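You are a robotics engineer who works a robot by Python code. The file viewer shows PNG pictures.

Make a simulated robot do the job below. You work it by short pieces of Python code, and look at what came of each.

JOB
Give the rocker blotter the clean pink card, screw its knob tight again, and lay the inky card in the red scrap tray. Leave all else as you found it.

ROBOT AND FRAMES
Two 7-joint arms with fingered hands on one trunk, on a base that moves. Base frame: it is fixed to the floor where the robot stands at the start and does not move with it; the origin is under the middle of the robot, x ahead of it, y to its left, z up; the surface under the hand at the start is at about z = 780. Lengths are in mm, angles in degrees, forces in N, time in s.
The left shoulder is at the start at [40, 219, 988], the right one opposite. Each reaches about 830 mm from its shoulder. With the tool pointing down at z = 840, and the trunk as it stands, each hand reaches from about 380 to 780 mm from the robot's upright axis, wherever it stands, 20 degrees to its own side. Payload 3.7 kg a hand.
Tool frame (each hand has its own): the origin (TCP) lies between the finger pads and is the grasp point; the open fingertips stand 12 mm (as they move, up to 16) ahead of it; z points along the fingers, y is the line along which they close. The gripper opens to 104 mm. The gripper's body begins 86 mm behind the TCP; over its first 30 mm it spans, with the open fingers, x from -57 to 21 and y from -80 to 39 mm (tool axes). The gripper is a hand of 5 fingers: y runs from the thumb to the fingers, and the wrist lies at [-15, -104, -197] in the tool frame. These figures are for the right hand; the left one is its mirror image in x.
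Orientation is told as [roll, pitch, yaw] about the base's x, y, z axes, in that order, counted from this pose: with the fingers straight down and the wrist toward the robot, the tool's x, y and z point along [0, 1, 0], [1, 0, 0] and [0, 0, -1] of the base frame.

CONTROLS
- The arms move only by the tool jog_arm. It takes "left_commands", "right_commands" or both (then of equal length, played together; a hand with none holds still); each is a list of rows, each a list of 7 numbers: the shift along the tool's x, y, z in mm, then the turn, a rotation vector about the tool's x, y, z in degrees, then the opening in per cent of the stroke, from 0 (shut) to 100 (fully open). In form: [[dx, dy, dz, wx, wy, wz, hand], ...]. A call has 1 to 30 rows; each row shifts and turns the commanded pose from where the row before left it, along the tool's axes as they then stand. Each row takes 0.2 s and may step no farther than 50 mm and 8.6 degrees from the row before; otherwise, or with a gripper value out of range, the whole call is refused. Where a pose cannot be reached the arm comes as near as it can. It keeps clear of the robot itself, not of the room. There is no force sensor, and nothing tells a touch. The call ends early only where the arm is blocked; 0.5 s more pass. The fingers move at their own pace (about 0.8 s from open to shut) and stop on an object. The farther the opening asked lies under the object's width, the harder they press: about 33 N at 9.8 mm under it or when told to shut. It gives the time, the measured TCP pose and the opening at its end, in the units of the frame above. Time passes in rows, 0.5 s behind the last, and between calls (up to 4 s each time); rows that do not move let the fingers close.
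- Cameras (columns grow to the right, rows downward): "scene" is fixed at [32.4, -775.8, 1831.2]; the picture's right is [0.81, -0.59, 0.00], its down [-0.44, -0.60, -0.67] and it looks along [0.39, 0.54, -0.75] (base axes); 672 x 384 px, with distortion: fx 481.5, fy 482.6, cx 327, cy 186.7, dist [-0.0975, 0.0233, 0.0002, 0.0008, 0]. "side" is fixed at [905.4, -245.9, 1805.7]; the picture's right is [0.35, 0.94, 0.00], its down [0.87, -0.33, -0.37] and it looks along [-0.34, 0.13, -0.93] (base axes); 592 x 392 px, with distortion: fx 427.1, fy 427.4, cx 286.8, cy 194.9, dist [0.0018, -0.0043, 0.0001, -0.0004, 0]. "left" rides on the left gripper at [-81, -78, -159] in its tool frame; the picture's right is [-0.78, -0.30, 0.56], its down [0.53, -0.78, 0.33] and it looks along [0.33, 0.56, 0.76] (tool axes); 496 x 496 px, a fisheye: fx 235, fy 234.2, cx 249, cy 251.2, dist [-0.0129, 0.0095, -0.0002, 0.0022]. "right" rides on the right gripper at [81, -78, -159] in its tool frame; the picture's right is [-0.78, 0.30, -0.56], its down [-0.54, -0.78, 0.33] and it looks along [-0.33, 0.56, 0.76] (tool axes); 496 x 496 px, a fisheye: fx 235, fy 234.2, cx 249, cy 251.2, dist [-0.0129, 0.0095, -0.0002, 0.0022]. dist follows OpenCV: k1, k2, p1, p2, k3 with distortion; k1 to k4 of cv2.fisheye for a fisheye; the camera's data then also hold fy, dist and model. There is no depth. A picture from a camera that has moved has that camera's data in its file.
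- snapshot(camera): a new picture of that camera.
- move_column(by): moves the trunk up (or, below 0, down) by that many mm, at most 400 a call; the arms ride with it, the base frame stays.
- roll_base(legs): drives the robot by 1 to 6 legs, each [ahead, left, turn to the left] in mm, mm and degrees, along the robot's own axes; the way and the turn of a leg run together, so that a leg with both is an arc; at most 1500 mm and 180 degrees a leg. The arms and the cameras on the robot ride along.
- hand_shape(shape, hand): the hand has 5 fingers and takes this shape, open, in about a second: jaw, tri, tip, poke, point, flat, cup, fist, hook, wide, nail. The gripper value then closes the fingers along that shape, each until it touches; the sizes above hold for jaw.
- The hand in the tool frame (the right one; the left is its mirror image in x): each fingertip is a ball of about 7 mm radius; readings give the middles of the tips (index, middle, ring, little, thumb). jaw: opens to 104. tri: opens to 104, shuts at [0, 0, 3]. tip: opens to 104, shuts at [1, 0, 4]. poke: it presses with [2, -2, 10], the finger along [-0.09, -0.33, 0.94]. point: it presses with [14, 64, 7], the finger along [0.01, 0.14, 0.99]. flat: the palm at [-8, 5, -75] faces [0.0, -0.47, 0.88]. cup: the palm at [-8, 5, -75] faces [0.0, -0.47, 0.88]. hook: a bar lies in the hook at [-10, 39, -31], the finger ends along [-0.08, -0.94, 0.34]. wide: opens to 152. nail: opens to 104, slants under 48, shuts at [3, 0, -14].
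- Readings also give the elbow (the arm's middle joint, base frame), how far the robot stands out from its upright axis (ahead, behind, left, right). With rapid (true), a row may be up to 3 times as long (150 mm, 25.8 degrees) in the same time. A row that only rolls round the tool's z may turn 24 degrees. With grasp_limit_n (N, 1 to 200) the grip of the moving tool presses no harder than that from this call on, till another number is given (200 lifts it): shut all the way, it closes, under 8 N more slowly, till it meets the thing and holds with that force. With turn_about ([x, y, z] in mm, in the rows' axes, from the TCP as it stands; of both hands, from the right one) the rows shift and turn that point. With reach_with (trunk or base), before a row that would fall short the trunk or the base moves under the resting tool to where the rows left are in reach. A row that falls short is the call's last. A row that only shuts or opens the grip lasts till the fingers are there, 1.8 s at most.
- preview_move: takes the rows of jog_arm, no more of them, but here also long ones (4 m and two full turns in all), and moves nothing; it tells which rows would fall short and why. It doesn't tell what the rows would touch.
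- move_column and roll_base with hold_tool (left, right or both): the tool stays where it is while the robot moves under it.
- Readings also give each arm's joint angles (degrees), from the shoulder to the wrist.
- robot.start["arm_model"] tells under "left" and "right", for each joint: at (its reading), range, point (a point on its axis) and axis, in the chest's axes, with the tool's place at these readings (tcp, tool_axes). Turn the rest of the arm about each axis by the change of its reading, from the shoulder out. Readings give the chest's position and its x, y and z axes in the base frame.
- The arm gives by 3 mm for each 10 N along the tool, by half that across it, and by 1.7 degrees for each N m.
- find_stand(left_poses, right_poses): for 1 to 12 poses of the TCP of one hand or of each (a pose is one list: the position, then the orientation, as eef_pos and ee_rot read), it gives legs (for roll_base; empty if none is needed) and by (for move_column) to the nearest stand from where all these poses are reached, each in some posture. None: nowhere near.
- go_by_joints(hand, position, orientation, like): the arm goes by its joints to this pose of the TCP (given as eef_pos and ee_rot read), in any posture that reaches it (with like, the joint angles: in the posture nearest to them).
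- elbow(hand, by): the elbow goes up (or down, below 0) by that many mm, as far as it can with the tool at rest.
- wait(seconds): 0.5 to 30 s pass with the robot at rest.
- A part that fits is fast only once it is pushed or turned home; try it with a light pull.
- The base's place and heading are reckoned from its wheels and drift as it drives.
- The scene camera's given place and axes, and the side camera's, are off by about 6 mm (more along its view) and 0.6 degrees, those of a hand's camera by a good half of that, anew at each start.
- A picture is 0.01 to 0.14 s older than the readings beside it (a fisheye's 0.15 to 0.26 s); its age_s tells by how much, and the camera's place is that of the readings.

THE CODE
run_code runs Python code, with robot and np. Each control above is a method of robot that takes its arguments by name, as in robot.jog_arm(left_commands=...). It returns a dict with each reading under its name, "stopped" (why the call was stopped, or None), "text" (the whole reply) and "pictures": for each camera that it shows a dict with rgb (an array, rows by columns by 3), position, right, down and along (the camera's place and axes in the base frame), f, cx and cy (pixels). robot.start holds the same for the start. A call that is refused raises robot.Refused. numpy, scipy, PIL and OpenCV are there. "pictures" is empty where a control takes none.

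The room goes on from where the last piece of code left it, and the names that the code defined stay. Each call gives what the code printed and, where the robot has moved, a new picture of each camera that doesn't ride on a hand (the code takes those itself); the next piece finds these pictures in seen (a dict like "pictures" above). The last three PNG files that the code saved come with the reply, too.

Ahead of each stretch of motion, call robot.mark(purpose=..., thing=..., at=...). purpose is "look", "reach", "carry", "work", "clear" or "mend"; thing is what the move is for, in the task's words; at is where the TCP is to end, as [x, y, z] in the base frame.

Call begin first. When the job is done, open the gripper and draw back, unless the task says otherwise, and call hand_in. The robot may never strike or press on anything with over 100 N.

Request:
begin()

```text
The code runs in /workdir/runs/start0.
time_s: 0.0
left_eef_pos: [499.2, 251.1, 1055.4]
left_ee_rot: [0.0, 0.1, -0.1]
left_opening: 103.5
left_shape: jaw
left_fingertips: [[-6.0, 58.0, 2.2], [10.7, 59.4, 4.5], [28.4, 60.6, -0.2], [43.2, 57.3, -19.1], [0.1, -59.2, 2.0]]
left_joint angles: [95.2, 41.0, -42.2, 94.4, 66.2, -115.3, 37.9]
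left_elbow: [286.0, 415.9, 1023.7]
right_eef_pos: [551.4, -207.0, 973.5]
right_ee_rot: [0.1, 0.1, 0.0]
right_opening: 103.5
right_shape: jaw
right_fingertips: [[5.5, 58.3, 2.7], [-11.2, 58.4, 4.2], [-28.0, 59.9, 0.2], [-43.6, 57.1, -18.4], [0.0, -59.3, 2.8]]
right_joint angles: [89.4, 39.0, -53.2, 94.3, -118.0, 101.7, -137.0]
right_elbow: [297.9, -403.5, 996.2]
trunk travel left (down, up): [-225.0, 246.0]
robot x, y, heading: [-1.8, 4.3, -0.2]
stands out: [627.0, 427.0, 497.0, 485.0]
chest position: [2.0, -0.6, 987.5]
chest axes: [[1.0, 0.0, -0.0019], [0.0, 1.0, -0.0001], [0.0019, 0.0001, 1.0]]
at 0 s; pictures: scene, side
```

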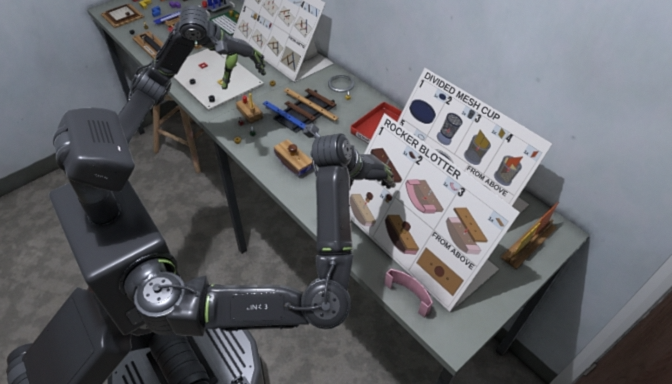

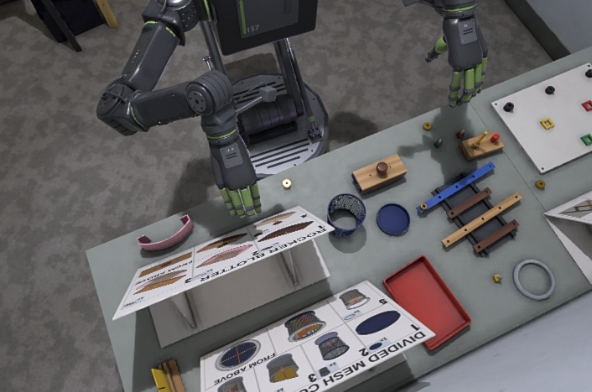

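```python
from PIL import Image
import cv2, json
print(robot.start.keys())
print(robot.start['arm_model'])
pics={}
for c in ['scene','side','left','right']:
    r=robot.snapshot(camera=c)
    p=r['pictures'][c]; pics[c]=p
    print(c,{k:v for k,v in p.items() if k!='rgb'})
def up(p,name,box=None,s=3):
    im=Image.fromarray(np.asarray(p['rgb']).astype(np.uint8))
    if box: im=im.crop(box)
    im=im.resize((int(im.width*s),int(im.height*s)),Image.BICUBIC); im.save(name)
up(pics['scene'],'a.png',(330,90,550,330),5)
up(pics['left'],'b.png',None,2)
up(pics['right'],'c.png',None,2)
```

```text
dict_keys(['stopped', 'text', 'time_s', 'left_eef_pos', 'left_ee_rot', 'left_opening', 'left_shape', 'left_fingertips', 'left_joint angles', 'left_elbow', 'right_eef_pos', 'right_ee_rot', 'right_opening', 'right_shape', 'right_fingertips', 'right_joint angles', 'right_elbow', 'trunk travel left (down, up)', 'robot x, y, heading', 'stands out', 'chest position', 'chest axes', 'pictures', 'arm_model'])
{'left': {'at': [95.21, 40.97, -42.17, 94.45, 66.2, -115.26, 37.93], 'range': [[-66.0, 170.0], [-23.0, 147.0], [-147.0, 147.0], [2.0, 144.0], [-164.0, 164.0], [-115.0, 115.0], [-172.0, 172.0]], 'point': [[38.1, 150.5, 0.7], [38.1, 219.0, 0.7], [109.7, 281.4, 7.4], [284.0, 416.8, 38.5], [328.6, 377.0, 113.3], [390.4, 266.2, 266.8], [423.6, 266.2, 223.0]], 'axis': [[0.0, -1.0, -0.0001], [-0.0928, -0.0001, 0.9957], [-0.7518, -0.6557, -0.0701], [0.5461, -0.5595, -0.6235], [-0.3102, 0.5564, -0.7709], [-0.4916, -0.7879, -0.3709], [-0.6035, 0.0012, 0.7973]], 'slides': [False, False, False, False, False, False, False], 'tcp': [495.2, 251.0, 69.8], 'tool_axes': [[0.0019, 1.0, -0.0001], [1.0, -0.0019, 0.0021], [0.0021, -0.0001, -1.0]]}, 'right': {'at': [89.43, 38.97, -53.16, 94.29, -118.03, 101.69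, -137.04], 'range': [[-66.0, 170.0], [-23.0, 147.0], [-147.0, 147.0], [2.0, 144.0], [-164.0, 164.0], [-115.0, 115.0], [-172.0, 172.0]], 'point': [[38.1, -150.8, 0.6], [38.1, -219.3, 0.6], [112.1, -279.1, 0.0], [294.9, -406.3, 10.5], [353.2, -355.4, 67.0], [442.5, -222.5, 185.3], [475.8, -222.5, 141.4]], 'axis': [[0.0, -1.0, -0.0001], [-0.0081, 0.0001, -1.0], [0.7775, -0.6289, -0.0064], [-0.3705, -0.4663, 0.8033], [0.4487, 0.6674, 0.5944], [-0.5437, 0.7317, -0.4112], [0.6037, 0.0006, -0.7972]], 'slides': [False, False, False, False, False, False, False], 'tcp': [547.5, -207.4, -11.7], 'tool_axes': [[-0.0006, 1.0, 0.0003], [1.0, 0.0005, 0.0024], [0.0024, 0.0003, -1.0]]}}
scene {'position': array([  32.4, -775.8, 1831.2]), 'right': array([ 0.8088, -0.5881,  0.    ]), 'down': array([-0.4391, -0.6039, -0.6653]), 'along': array([ 0.3912,  0.5381, -0.7466]), 'f': 481.5, 'cx': 327.0, 'cy': 186.7, 'fy': 482.6, 'dist': array([-0.0975,  0.0233,  0.0002,  0.0008,  0.    ]), 'model': 'radial', 'age_s': 0.086}
side {'position': array([ 905.4, -245.9, 1805.7]), 'right': array([0.353 , 0.9356, 0.    ]), 'down': array([ 0.8708, -0.3285, -0.3658]), 'along': array([-0.3423,  0.1291, -0.9307]), 'f': 427.1, 'cx': 286.8, 'cy': 194.9, 'fy': 427.4, 'dist': array([ 0.0018, -0.0043,  0.0001, -0.0004,  0.    ]), 'model': 'radial', 'age_s': 0.072}
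left {'position': array([ 420.3,  168.2, 1212.2]), 'right': array([-0.2992, -0.7745, -0.5574]), 'down': array([-0.7764,  0.5372, -0.3297]), 'along': array([ 0.5548,  0.334 , -0.762 ]), 'f': 235.0, 'cx': 249.0, 'cy': 251.2, 'fy': 234.2, 'dist': array([-0.0129,  0.0095, -0.0002,  0.0022]), 'model': 'fisheye', 'age_s': 0.229}
right {'position': array([ 471.6, -126. , 1132.9]), 'right': array([ 0.2979, -0.7762,  0.5557]), 'down': array([-0.7772, -0.5352, -0.331 ]), 'along': array([ 0.5543, -0.3334, -0.7626]), 'f': 235.0, 'cx': 249.0, 'cy': 251.2, 'fy': 234.2, 'dist': array([-0.0129,  0.0095, -0.0002,  0.0022]), 'model': 'fisheye', 'age_s': 0.227}
at 0 s; pictures: a.png, b.png, c.png
```

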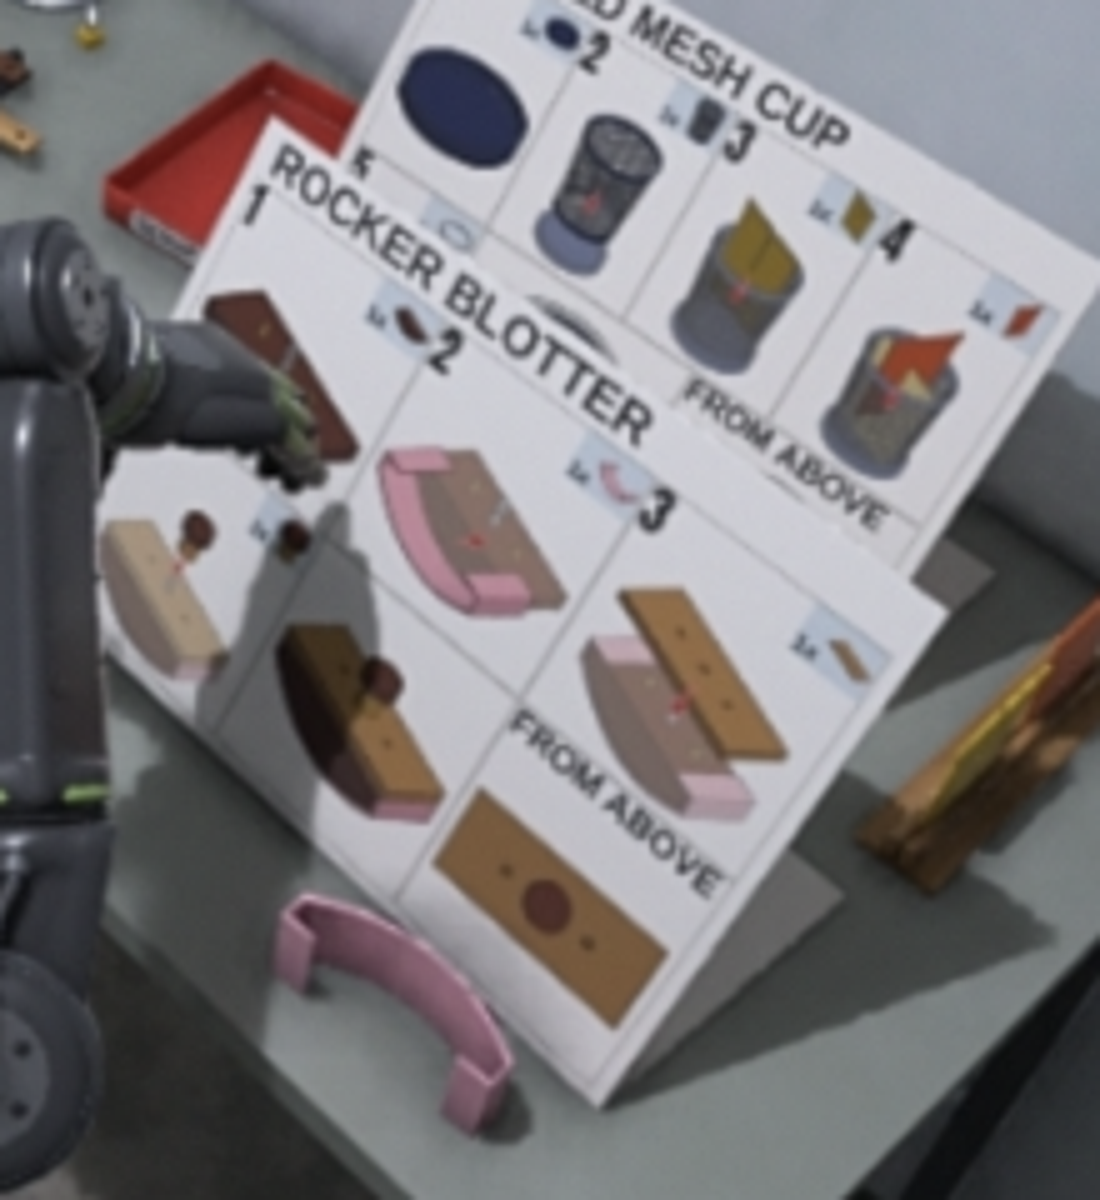

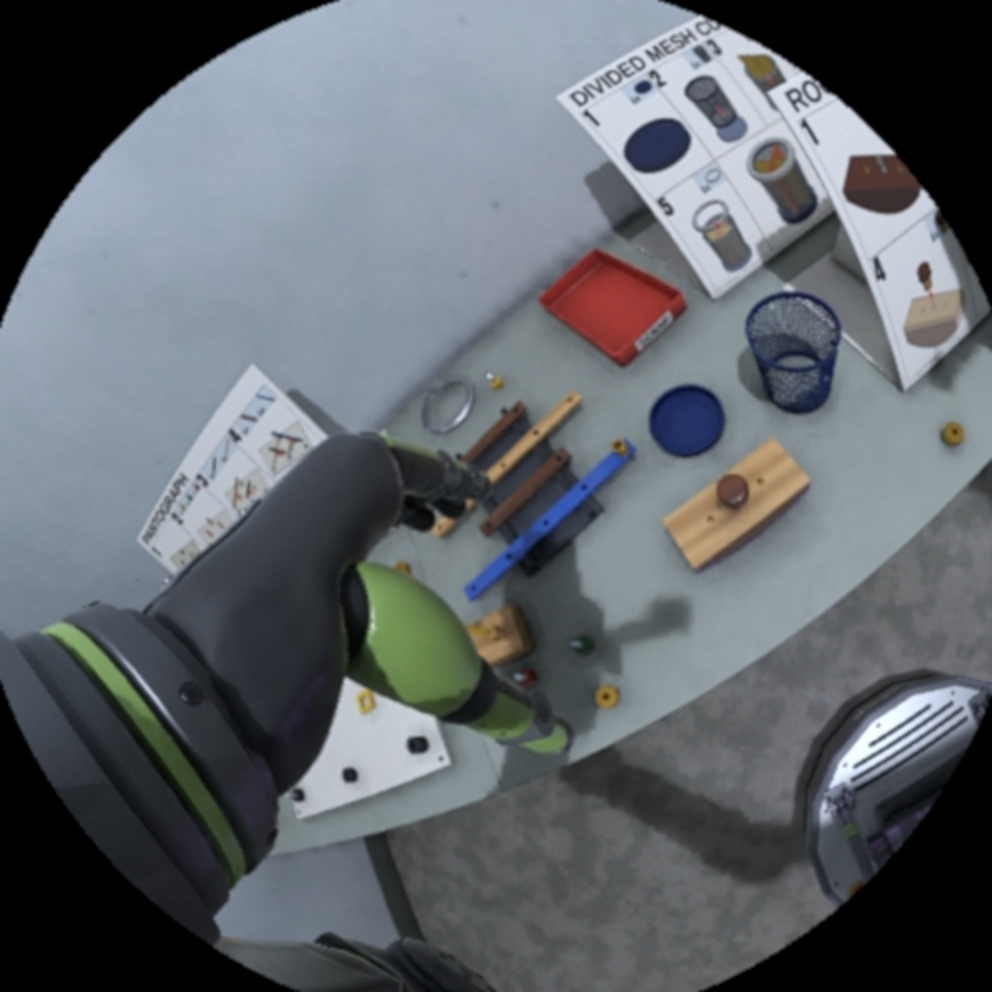

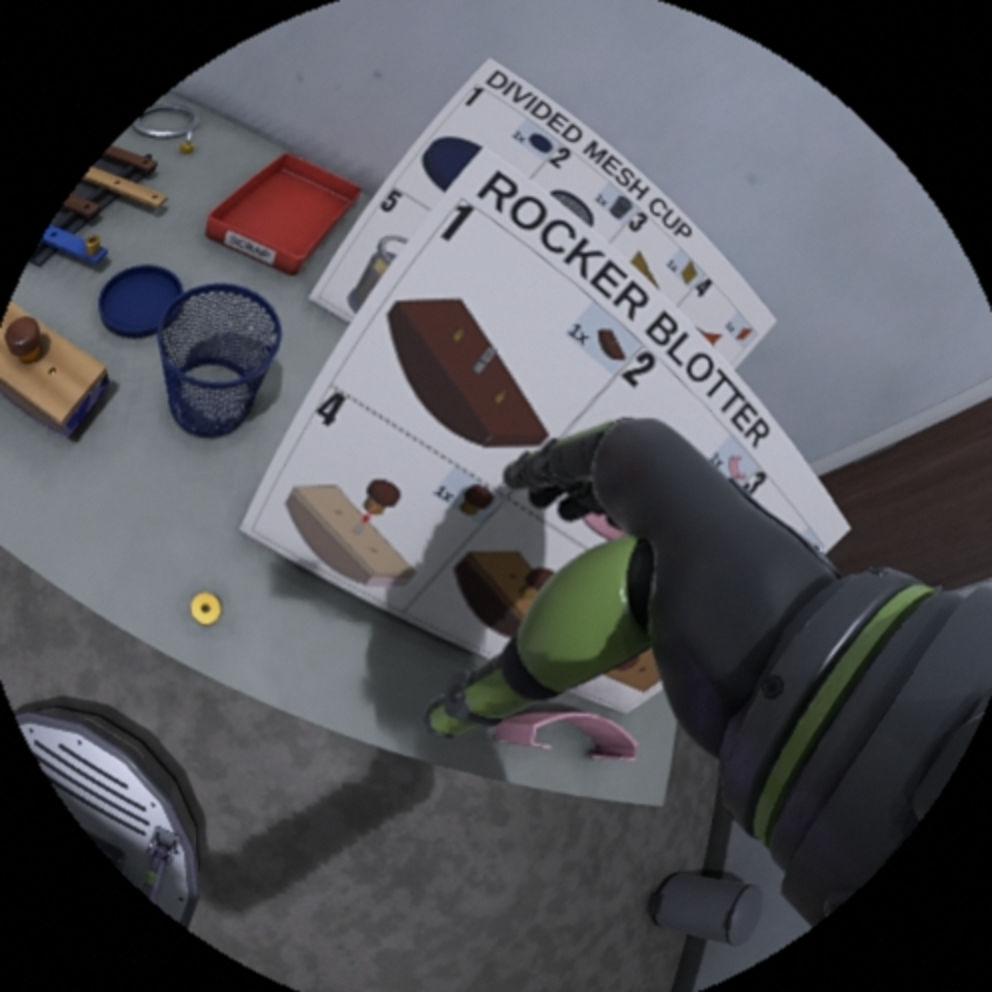

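```python
up(pics['right'],'a.png',(110,90,340,330),5)
up(pics['left'],'b.png',(310,130,496,310),6)
up(pics['side'],'c.png',(260,120,440,260),7)
```

```text
at 0 s; pictures: a.png, b.png, c.png
```

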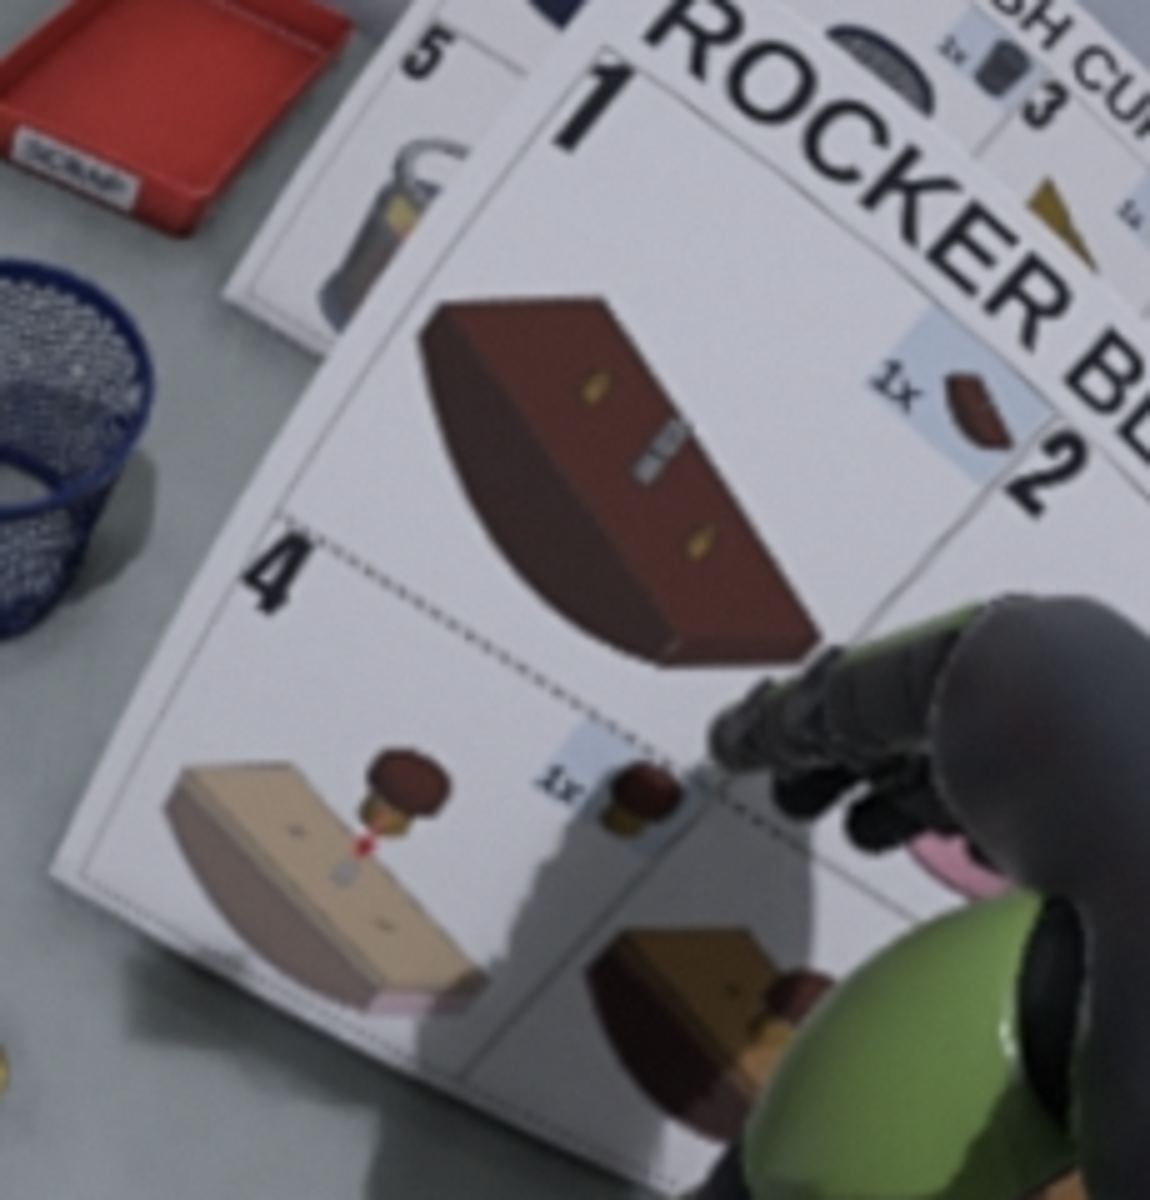

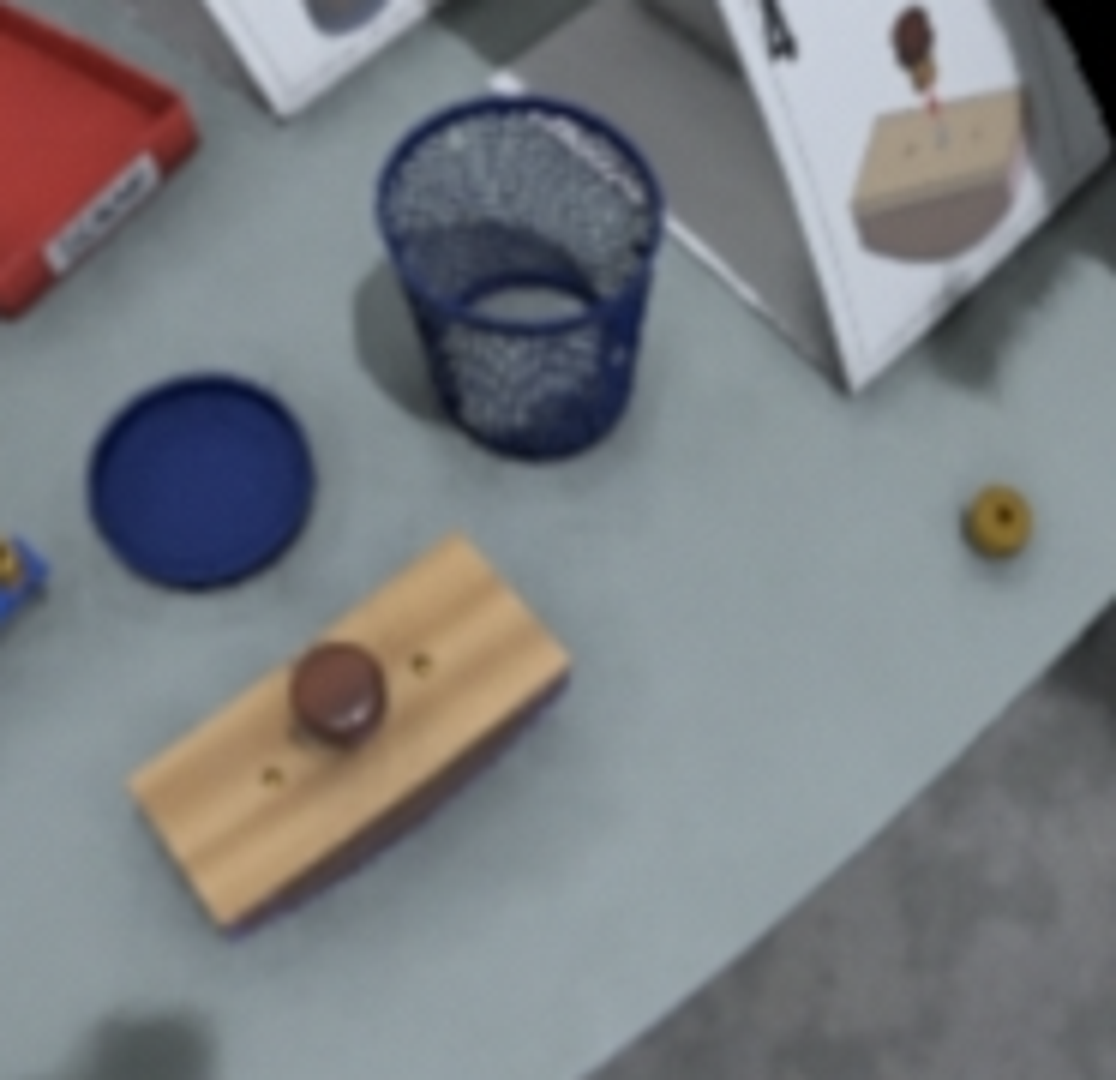

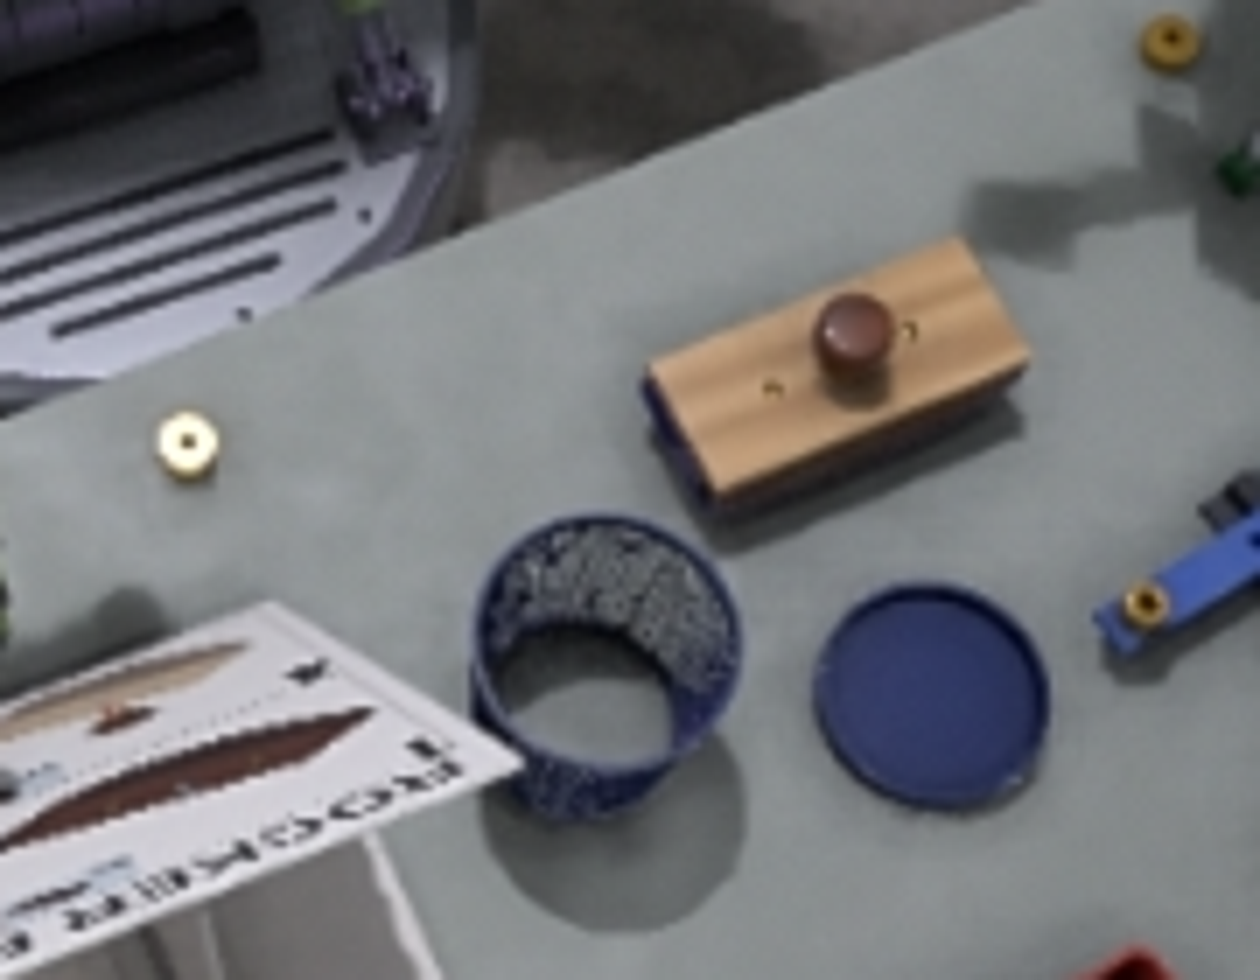

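```python
up(pics['scene'],'a.png',(255,115,345,195),12)
up(pics['right'],'b.png',(0,120,120,240),9)
up(pics['side'],'c.png',(100,180,340,330),5)
```

```text
at 0 s; pictures: a.png, b.png, c.png
```

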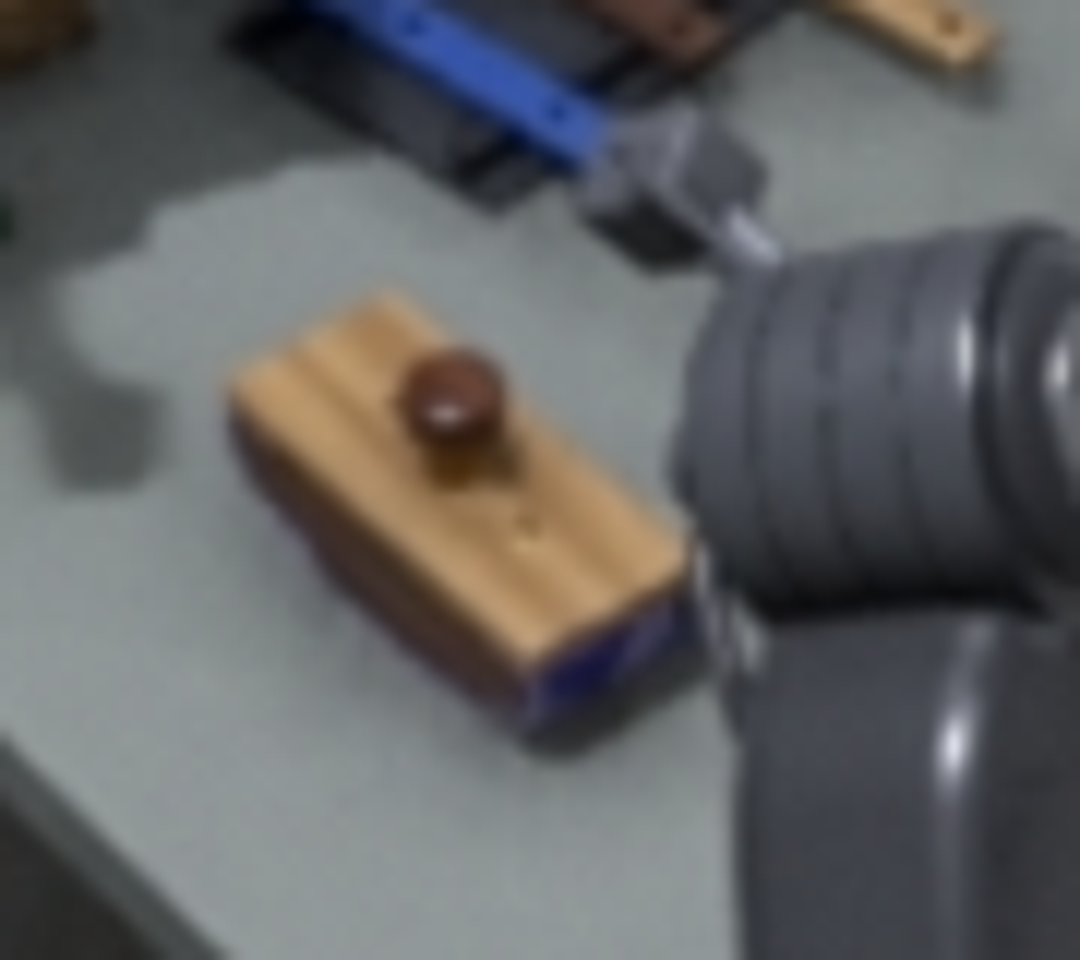

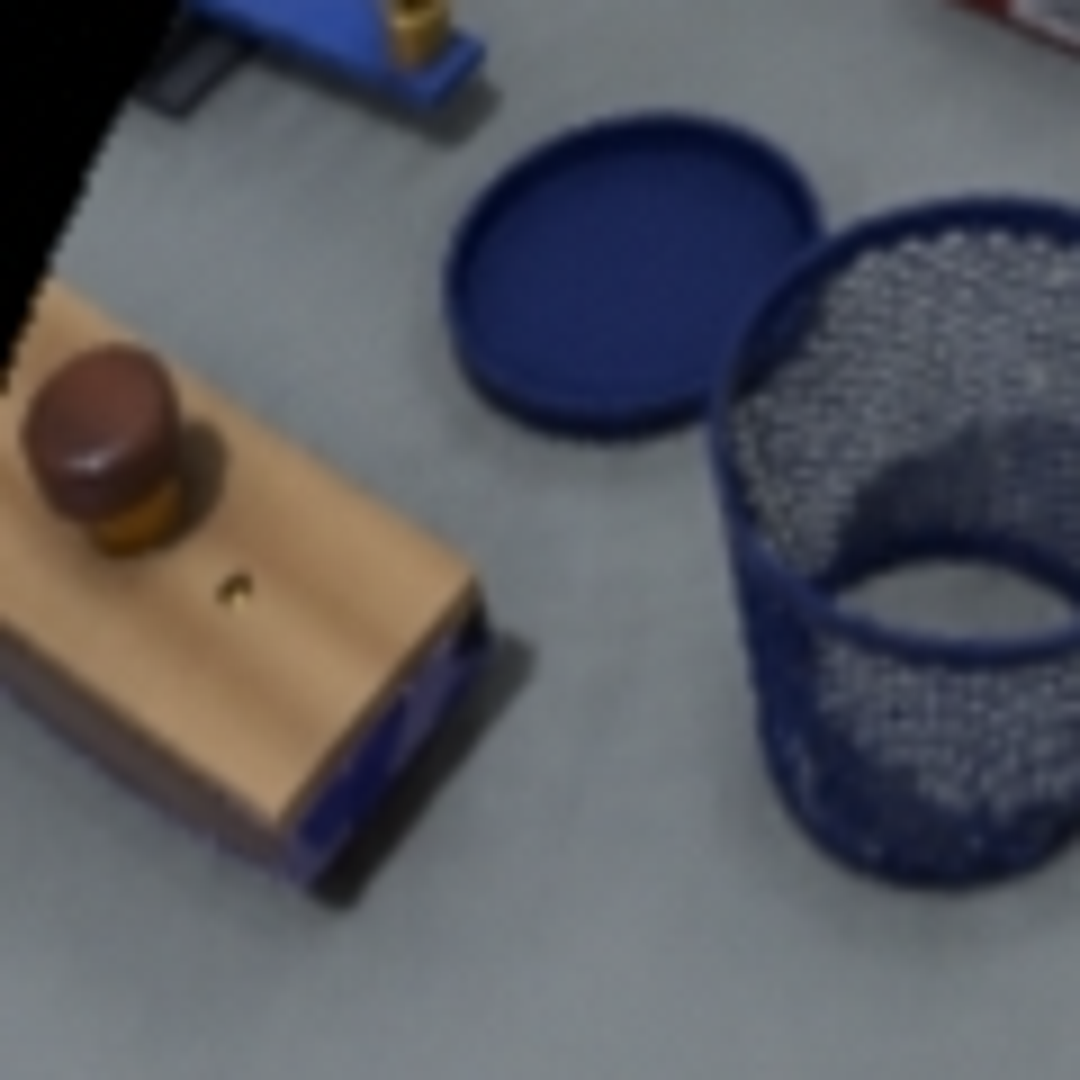

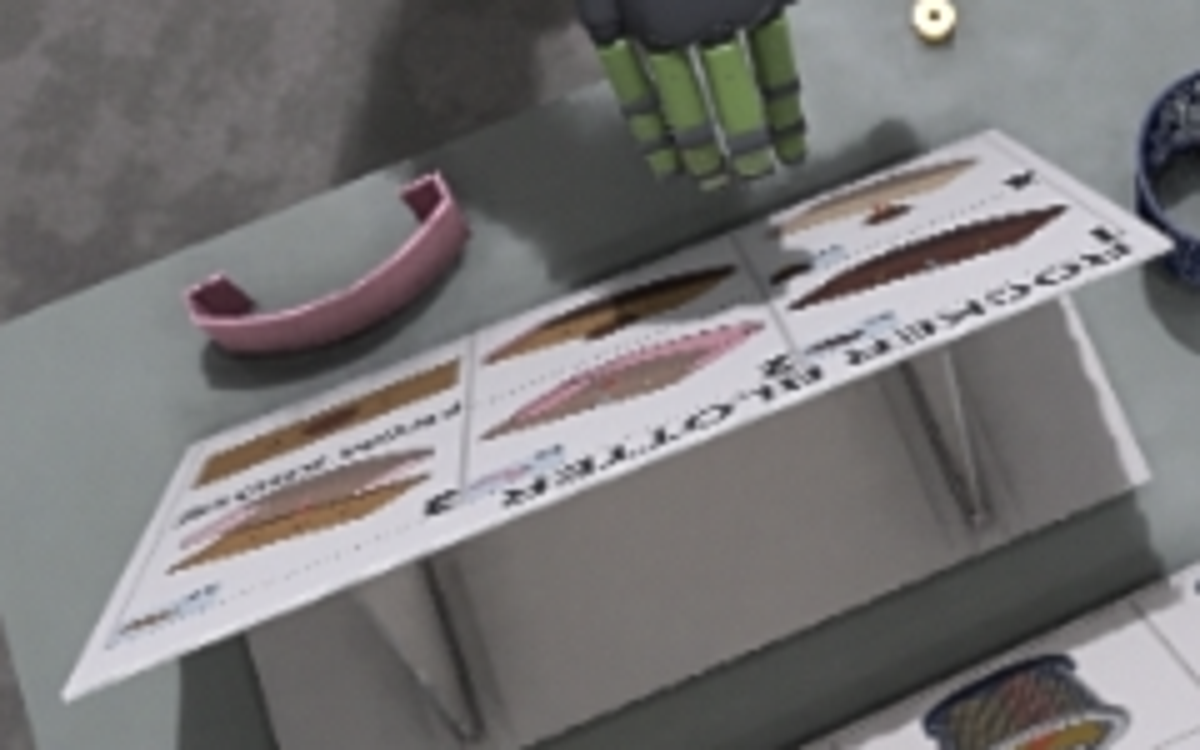

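```python
from scipy.spatial.transform import Rotation as Rot
from scipy.optimize import least_squares
from PIL import ImageDraw
np.set_printoptions(precision=1,suppress=True,linewidth=150)
def Kof(p): return np.array([[p['f'],0,p['cx']],[0,p.get('fy',p['f']),p['cy']],[0,0,1.]])
def Rof(p): return np.array([p['right'],p['down'],p['along']],float)
def ray(p,uv):
    uv=np.array(uv,float).reshape(-1,1,2)
    if p['model']=='fisheye': n=cv2.fisheye.undistortPoints(uv,Kof(p),np.array(p['dist'],float).reshape(4,1))
    else: n=cv2.undistortPoints(uv,Kof(p),np.array(p['dist'],float))
    n=n.reshape(-1,2); d=np.c_[n,np.ones(len(n))]@Rof(p)
    d/=np.linalg.norm(d,axis=1)[:,None]
    return d[0] if len(d)==1 else d
def proj(p,X):
    X=np.atleast_2d(np.array(X,float)); c=(X-p['position'])@Rof(p).T
    k=p['dist']
    if p['model']=='fisheye':
        r=np.hypot(c[:,0],c[:,1]); th=np.arctan2(r,c[:,2])
        td=th*(1+k[0]*th**2+k[1]*th**4+k[2]*th**6+k[3]*th**8)
        x=c[:,0]/r*td; y=c[:,1]/r*td
    else:
        a=c[:,0]/c[:,2]; b=c[:,1]/c[:,2]; r2=a*a+b*b; g=1+k[0]*r2+k[1]*r2**2+k[4]*r2**3
        x=a*g+2*k[2]*a*b+k[3]*(r2+2*a*a); y=b*g+k[2]*(r2+2*b*b)+2*k[3]*a*b
    return np.c_[p['f']*x+p['cx'],p['fy']*y+p['cy']]
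def onz(p,uv,z):
    d=ray(p,uv); o=np.array(p['position']); return o+d*(z-o[2])/d[2]
def tri(obs):
    A=np.zeros((3,3));b=np.zeros(3)
    for p,uv in obs:
        d=ray(p,uv);M=np.eye(3)-np.outer(d,d);A+=M;b+=M@p['position']
    X=np.linalg.solve(A,b)
    r=least_squares(lambda X:np.concatenate([proj(p,X)[0]-uv for p,uv in obs]),X)
    return r.x,r.fun
def U(box,s,x,y): return np.array([box[0]+(x+.5)/s-.5,box[1]+(y+.5)/s-.5])
L=lambda x,y:(pics['left'],U((310,130),6,x,y))
S=lambda x,y:(pics['side'],U((260,120),7,x,y))
C=lambda x,y:(pics['scene'],U((255,115),12,x,y))
Rr=lambda x,y:(pics['right'],U((0,120),9,x,y))
pts={'near-right':[L(572,660),S(648,367),C(527,662),Rr(280,825)],
'far-right':[L(458,531),S(718,495),Rr(474,568)],
'far-left':[L(128,787),S(1031,354),C(387,287)],
'near-left':[L(226,925),S(958,236),C(227,386)],
'pinR':[L(421,663),S(773,389),C(528,527),Rr(235,590)],
'pinL':[L(272,777),S(908,331)],
'knobtop':[L(338,688),S(854,328),C(452,388),Rr(102,412)]}
for k,o in pts.items():
    X,f=tri(o); print(k,X,f)
    h=[x for x in o if x[0]['model']=='fisheye']
    if len(h)==2: print('   hands',*tri(h))
print('nut',tri([L(998,518),S(187,441),(pics['right'],np.array([205.5/2-.25,608/2-.25]))]))
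```

```text
near-right [544.5  65.4 814.1] [-0.6 -0.3 -0.9  1.7  1.1 -2.2 -1.5  1.4]
   hands [545.9  65.  813.7] [-0.9 -1.  -0.6  0.9]
far-right [598.6  69.6 818.1] [-0.8 -1.2 -0.4  0.8 -1.3  0.8]
   hands [599.5  69.5 816.4] [-1.  -1.2 -0.7  1. ]
far-left [586.7 199.2 813.9] [ 0.1  0.8 -0.9  0.9  0.2 -1.6]
near-left [533.9 194.3 812.5] [-0.1  0.9 -1.5  1.2 -0.  -1.8]
pinR [569.3 103.8 816.3] [-0.4 -0.2 -0.8  1.7  0.7 -2.5 -1.3  1.3]
   hands [570.8 103.6 816. ] [-0.7 -0.9 -0.5  0.8]
pinL [563.3 160.3 821.6] [-0.3 -0.  -0.5 -0.1]
knobtop [567.6 131.5 843.8] [-0.6 -0.8 -0.5  1.7  1.1 -2.5 -1.8  1.8]
   hands [569.3 131.5 843.2] [-1.1 -1.4 -0.9  1.2]
nut (array([504.3, -97.1, 786.6]), array([ 0.5, -1.3, -0.4,  2.5, -2.1,  0.7]))
at 0 s; pictures: none, as the robot has not moved
```

```python
up(pics['scene'],'a.png',(375,255,445,325),15)
up(pics['right'],'b.png',(235,335,335,405),11)
up(pics['side'],'c.png',(125,200,205,265),14)
```

```text
at 0 s; pictures: a.png, b.png, c.png
```

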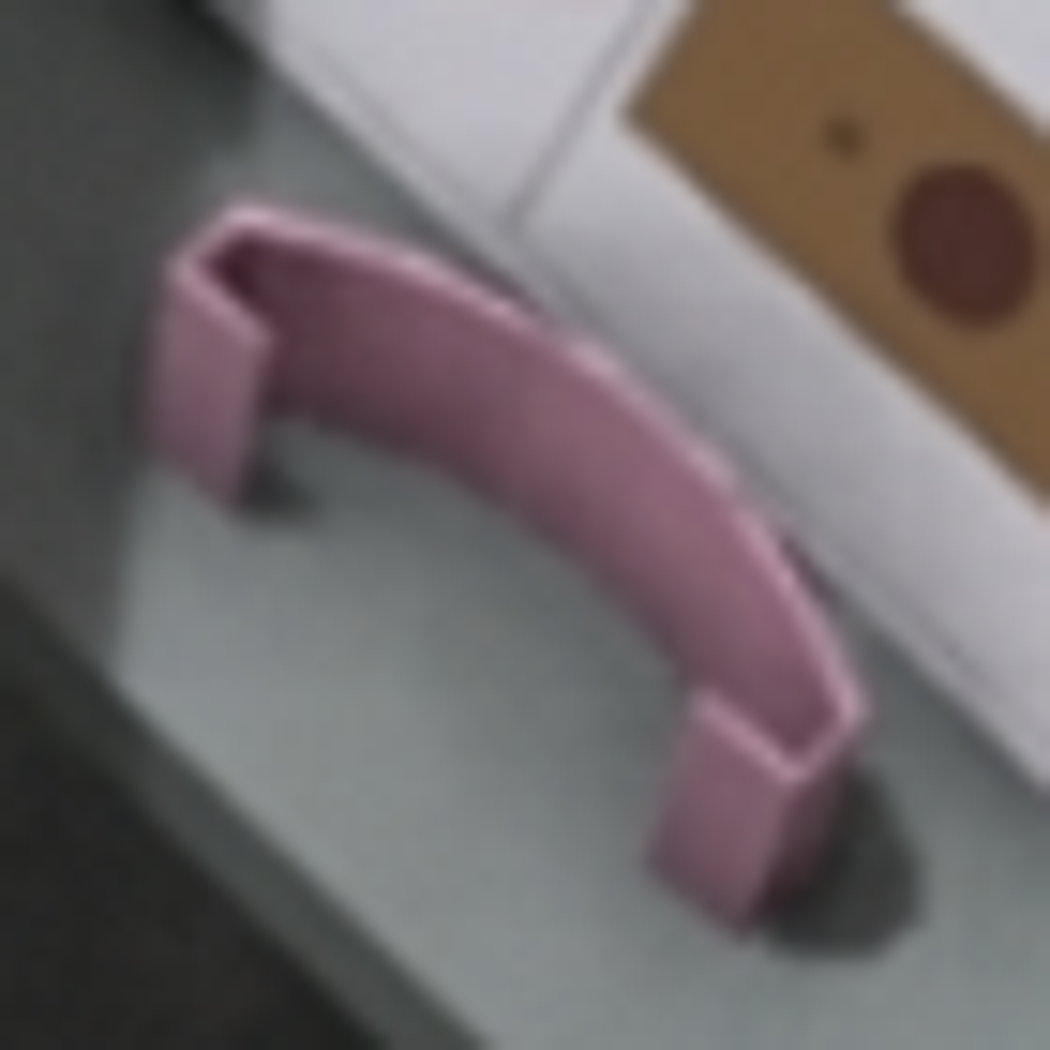

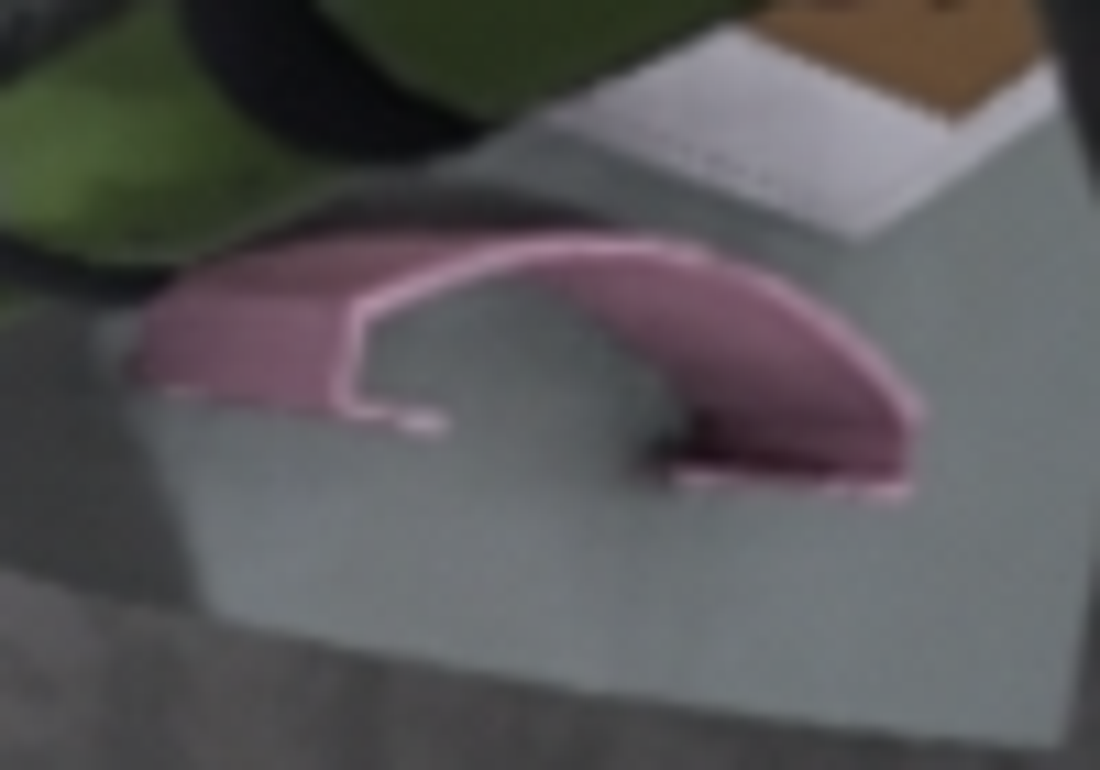

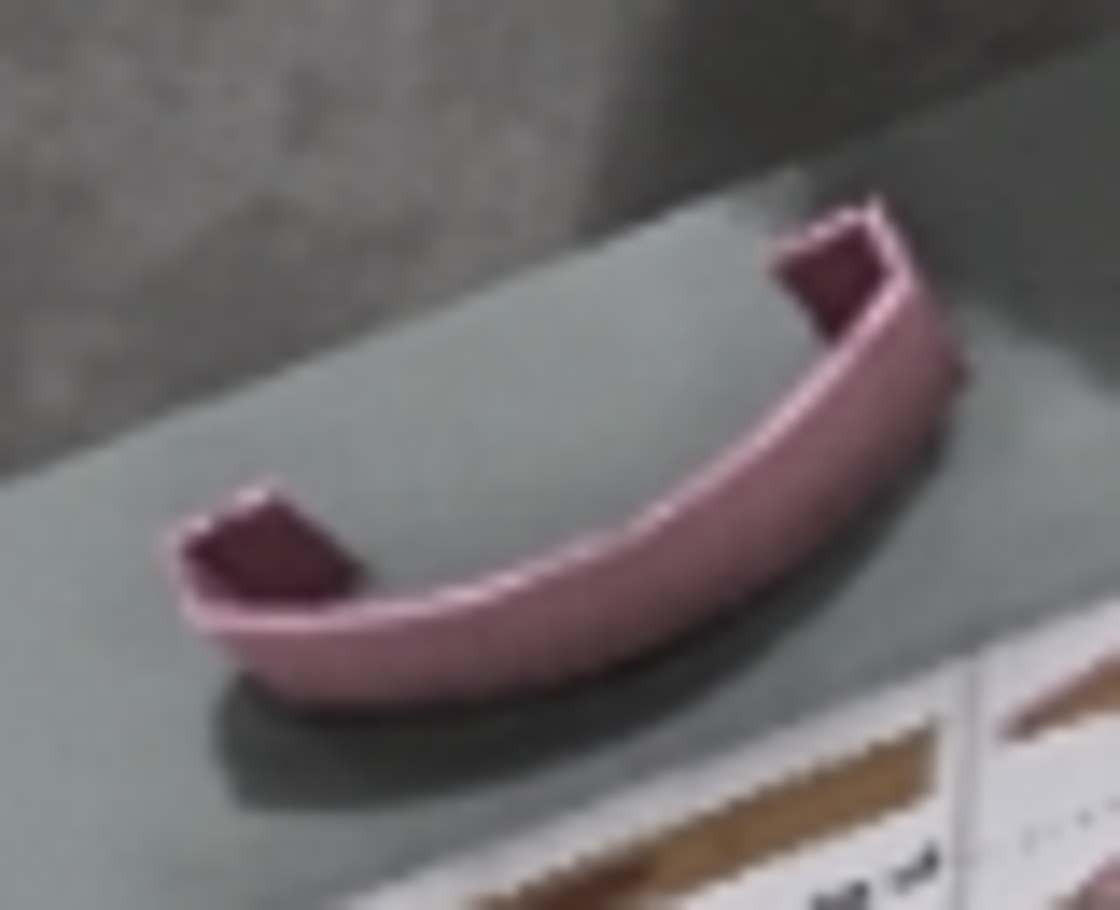

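```python
C2=lambda x,y:(pics['scene'],U((375,255),15,x,y))
R2=lambda x,y:(pics['right'],U((235,335),11,x,y))
S2=lambda x,y:(pics['side'],U((125,200),14,x,y))
cp={'tabL_end':[C2(266,338),R2(447,424),S2(772,258)],
'tabL_cor':[C2(178,266),R2(340,405),S2(874,206)],
'arcL':[C2(243,212),R2(356,308),S2(906,272)],
'arcR':[C2(856,712),R2(915,416),S2(196,616)],
'tabR_cor':[C2(793,772),R2(908,490),S2(172,543)],
'tabR_end':[C2(700,700),S2(275,488)],
'tabR_end_bot':[C2(648,868),R2(675,476),S2(362,572)],
}
for k,o in cp.items(): print(k,*tri(o))
# whole-image landmarks
l2=lambda x,y:(pics['left'],U((0,0),2,x,y)); r2=lambda x,y:(pics['right'],U((0,0),2,x,y))
s1=lambda x,y:(pics['side'],np.array([x,y],float)); c1=lambda x,y:(pics['scene'],np.array([x,y],float))
lm={'tray nl':[l2(622,356),r2(207,225)],
'board bl':[L(852,391),r2(240,528),S(270,602)],
'board tl':[l2(769,91),r2(478,146),S(522,763),(pics['scene'],U((330,90),5,272,117))],
'board br':[R2(858,240),(pics['scene'],U((330,90),5,598,1108)),(pics['side'],U((100,180),5,192,446))],
'board tr':[r2(851,528),(pics['scene'],U((330,90),5,947,611)),(pics['side'],U((100,180),5,64,700))],
'board2 bl':[L(283,118),r2(309,298)],
'board2 tl':[l2(557,97),r2(490,58)],
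}
for k,o in lm.items(): print(k,*tri(o))
up(pics['side'],'a.png',(330,190,570,370),5)
up(pics['left'],'b.png',(200,110,360,270),7)
up(pics['right'],'c.png',(30,40,200,180),7)
```

```text
tabL_end [ 516.5 -376.4  831.7] [ 0.  -2.2 -1.   1.8 -1.2  2.2]
tabL_cor [ 514.  -357.3  830.9] [-0.1 -2.2 -0.9  1.8 -1.   2.5]
arcL [ 528.4 -355.2  831.1] [-0.5 -2.2 -0.6  1.9 -0.8  2.7]
arcR [ 543.8 -481.6  831.1] [-0.7 -1.5 -0.2  1.9 -0.5  2.3]
tabR_cor [ 530.  -483.1  831.3] [-0.4 -1.8 -0.6  2.1 -0.8  2.3]
tabR_end [ 523.3 -465.4  829.1] [-1.7 -0.6 -1.1  1.4]
tabR_end_bot [ 526.3 -467.7  785.3] [ 0.7 -2.8 -2.2  2.1 -2.4  1.7]
tray nl [796.7 136.8 795.7] [-0. -0. -0.  0.]
board bl [570.3 -89.1 782.1] [ 0.2 -1.4 -1.7  0.7 -0.2  1.5]
board tl [ 717.4  -83.1 1040.9] [-0.6 -0.3 -0.6  0.7 -1.3 -0.1  0.2 -1.8]
board br [ 585.8 -509.9  781.7] [-0.4  1.9 -0.9 -1.6 -0.8  2.2]
board tr [ 736.1 -502.3 1042.4] [ 0.1  1.6 -0.4 -1.3  0.2  1. ]
board2 bl [807.4  -4.1 775.9] [-0.3 -0.4 -0.3  0.3]
board2 tl [ 954.3    3.6 1040.1] [-0.2 -0.4 -0.3  0.3]
at 0 s; pictures: a.png, b.png, c.png
```

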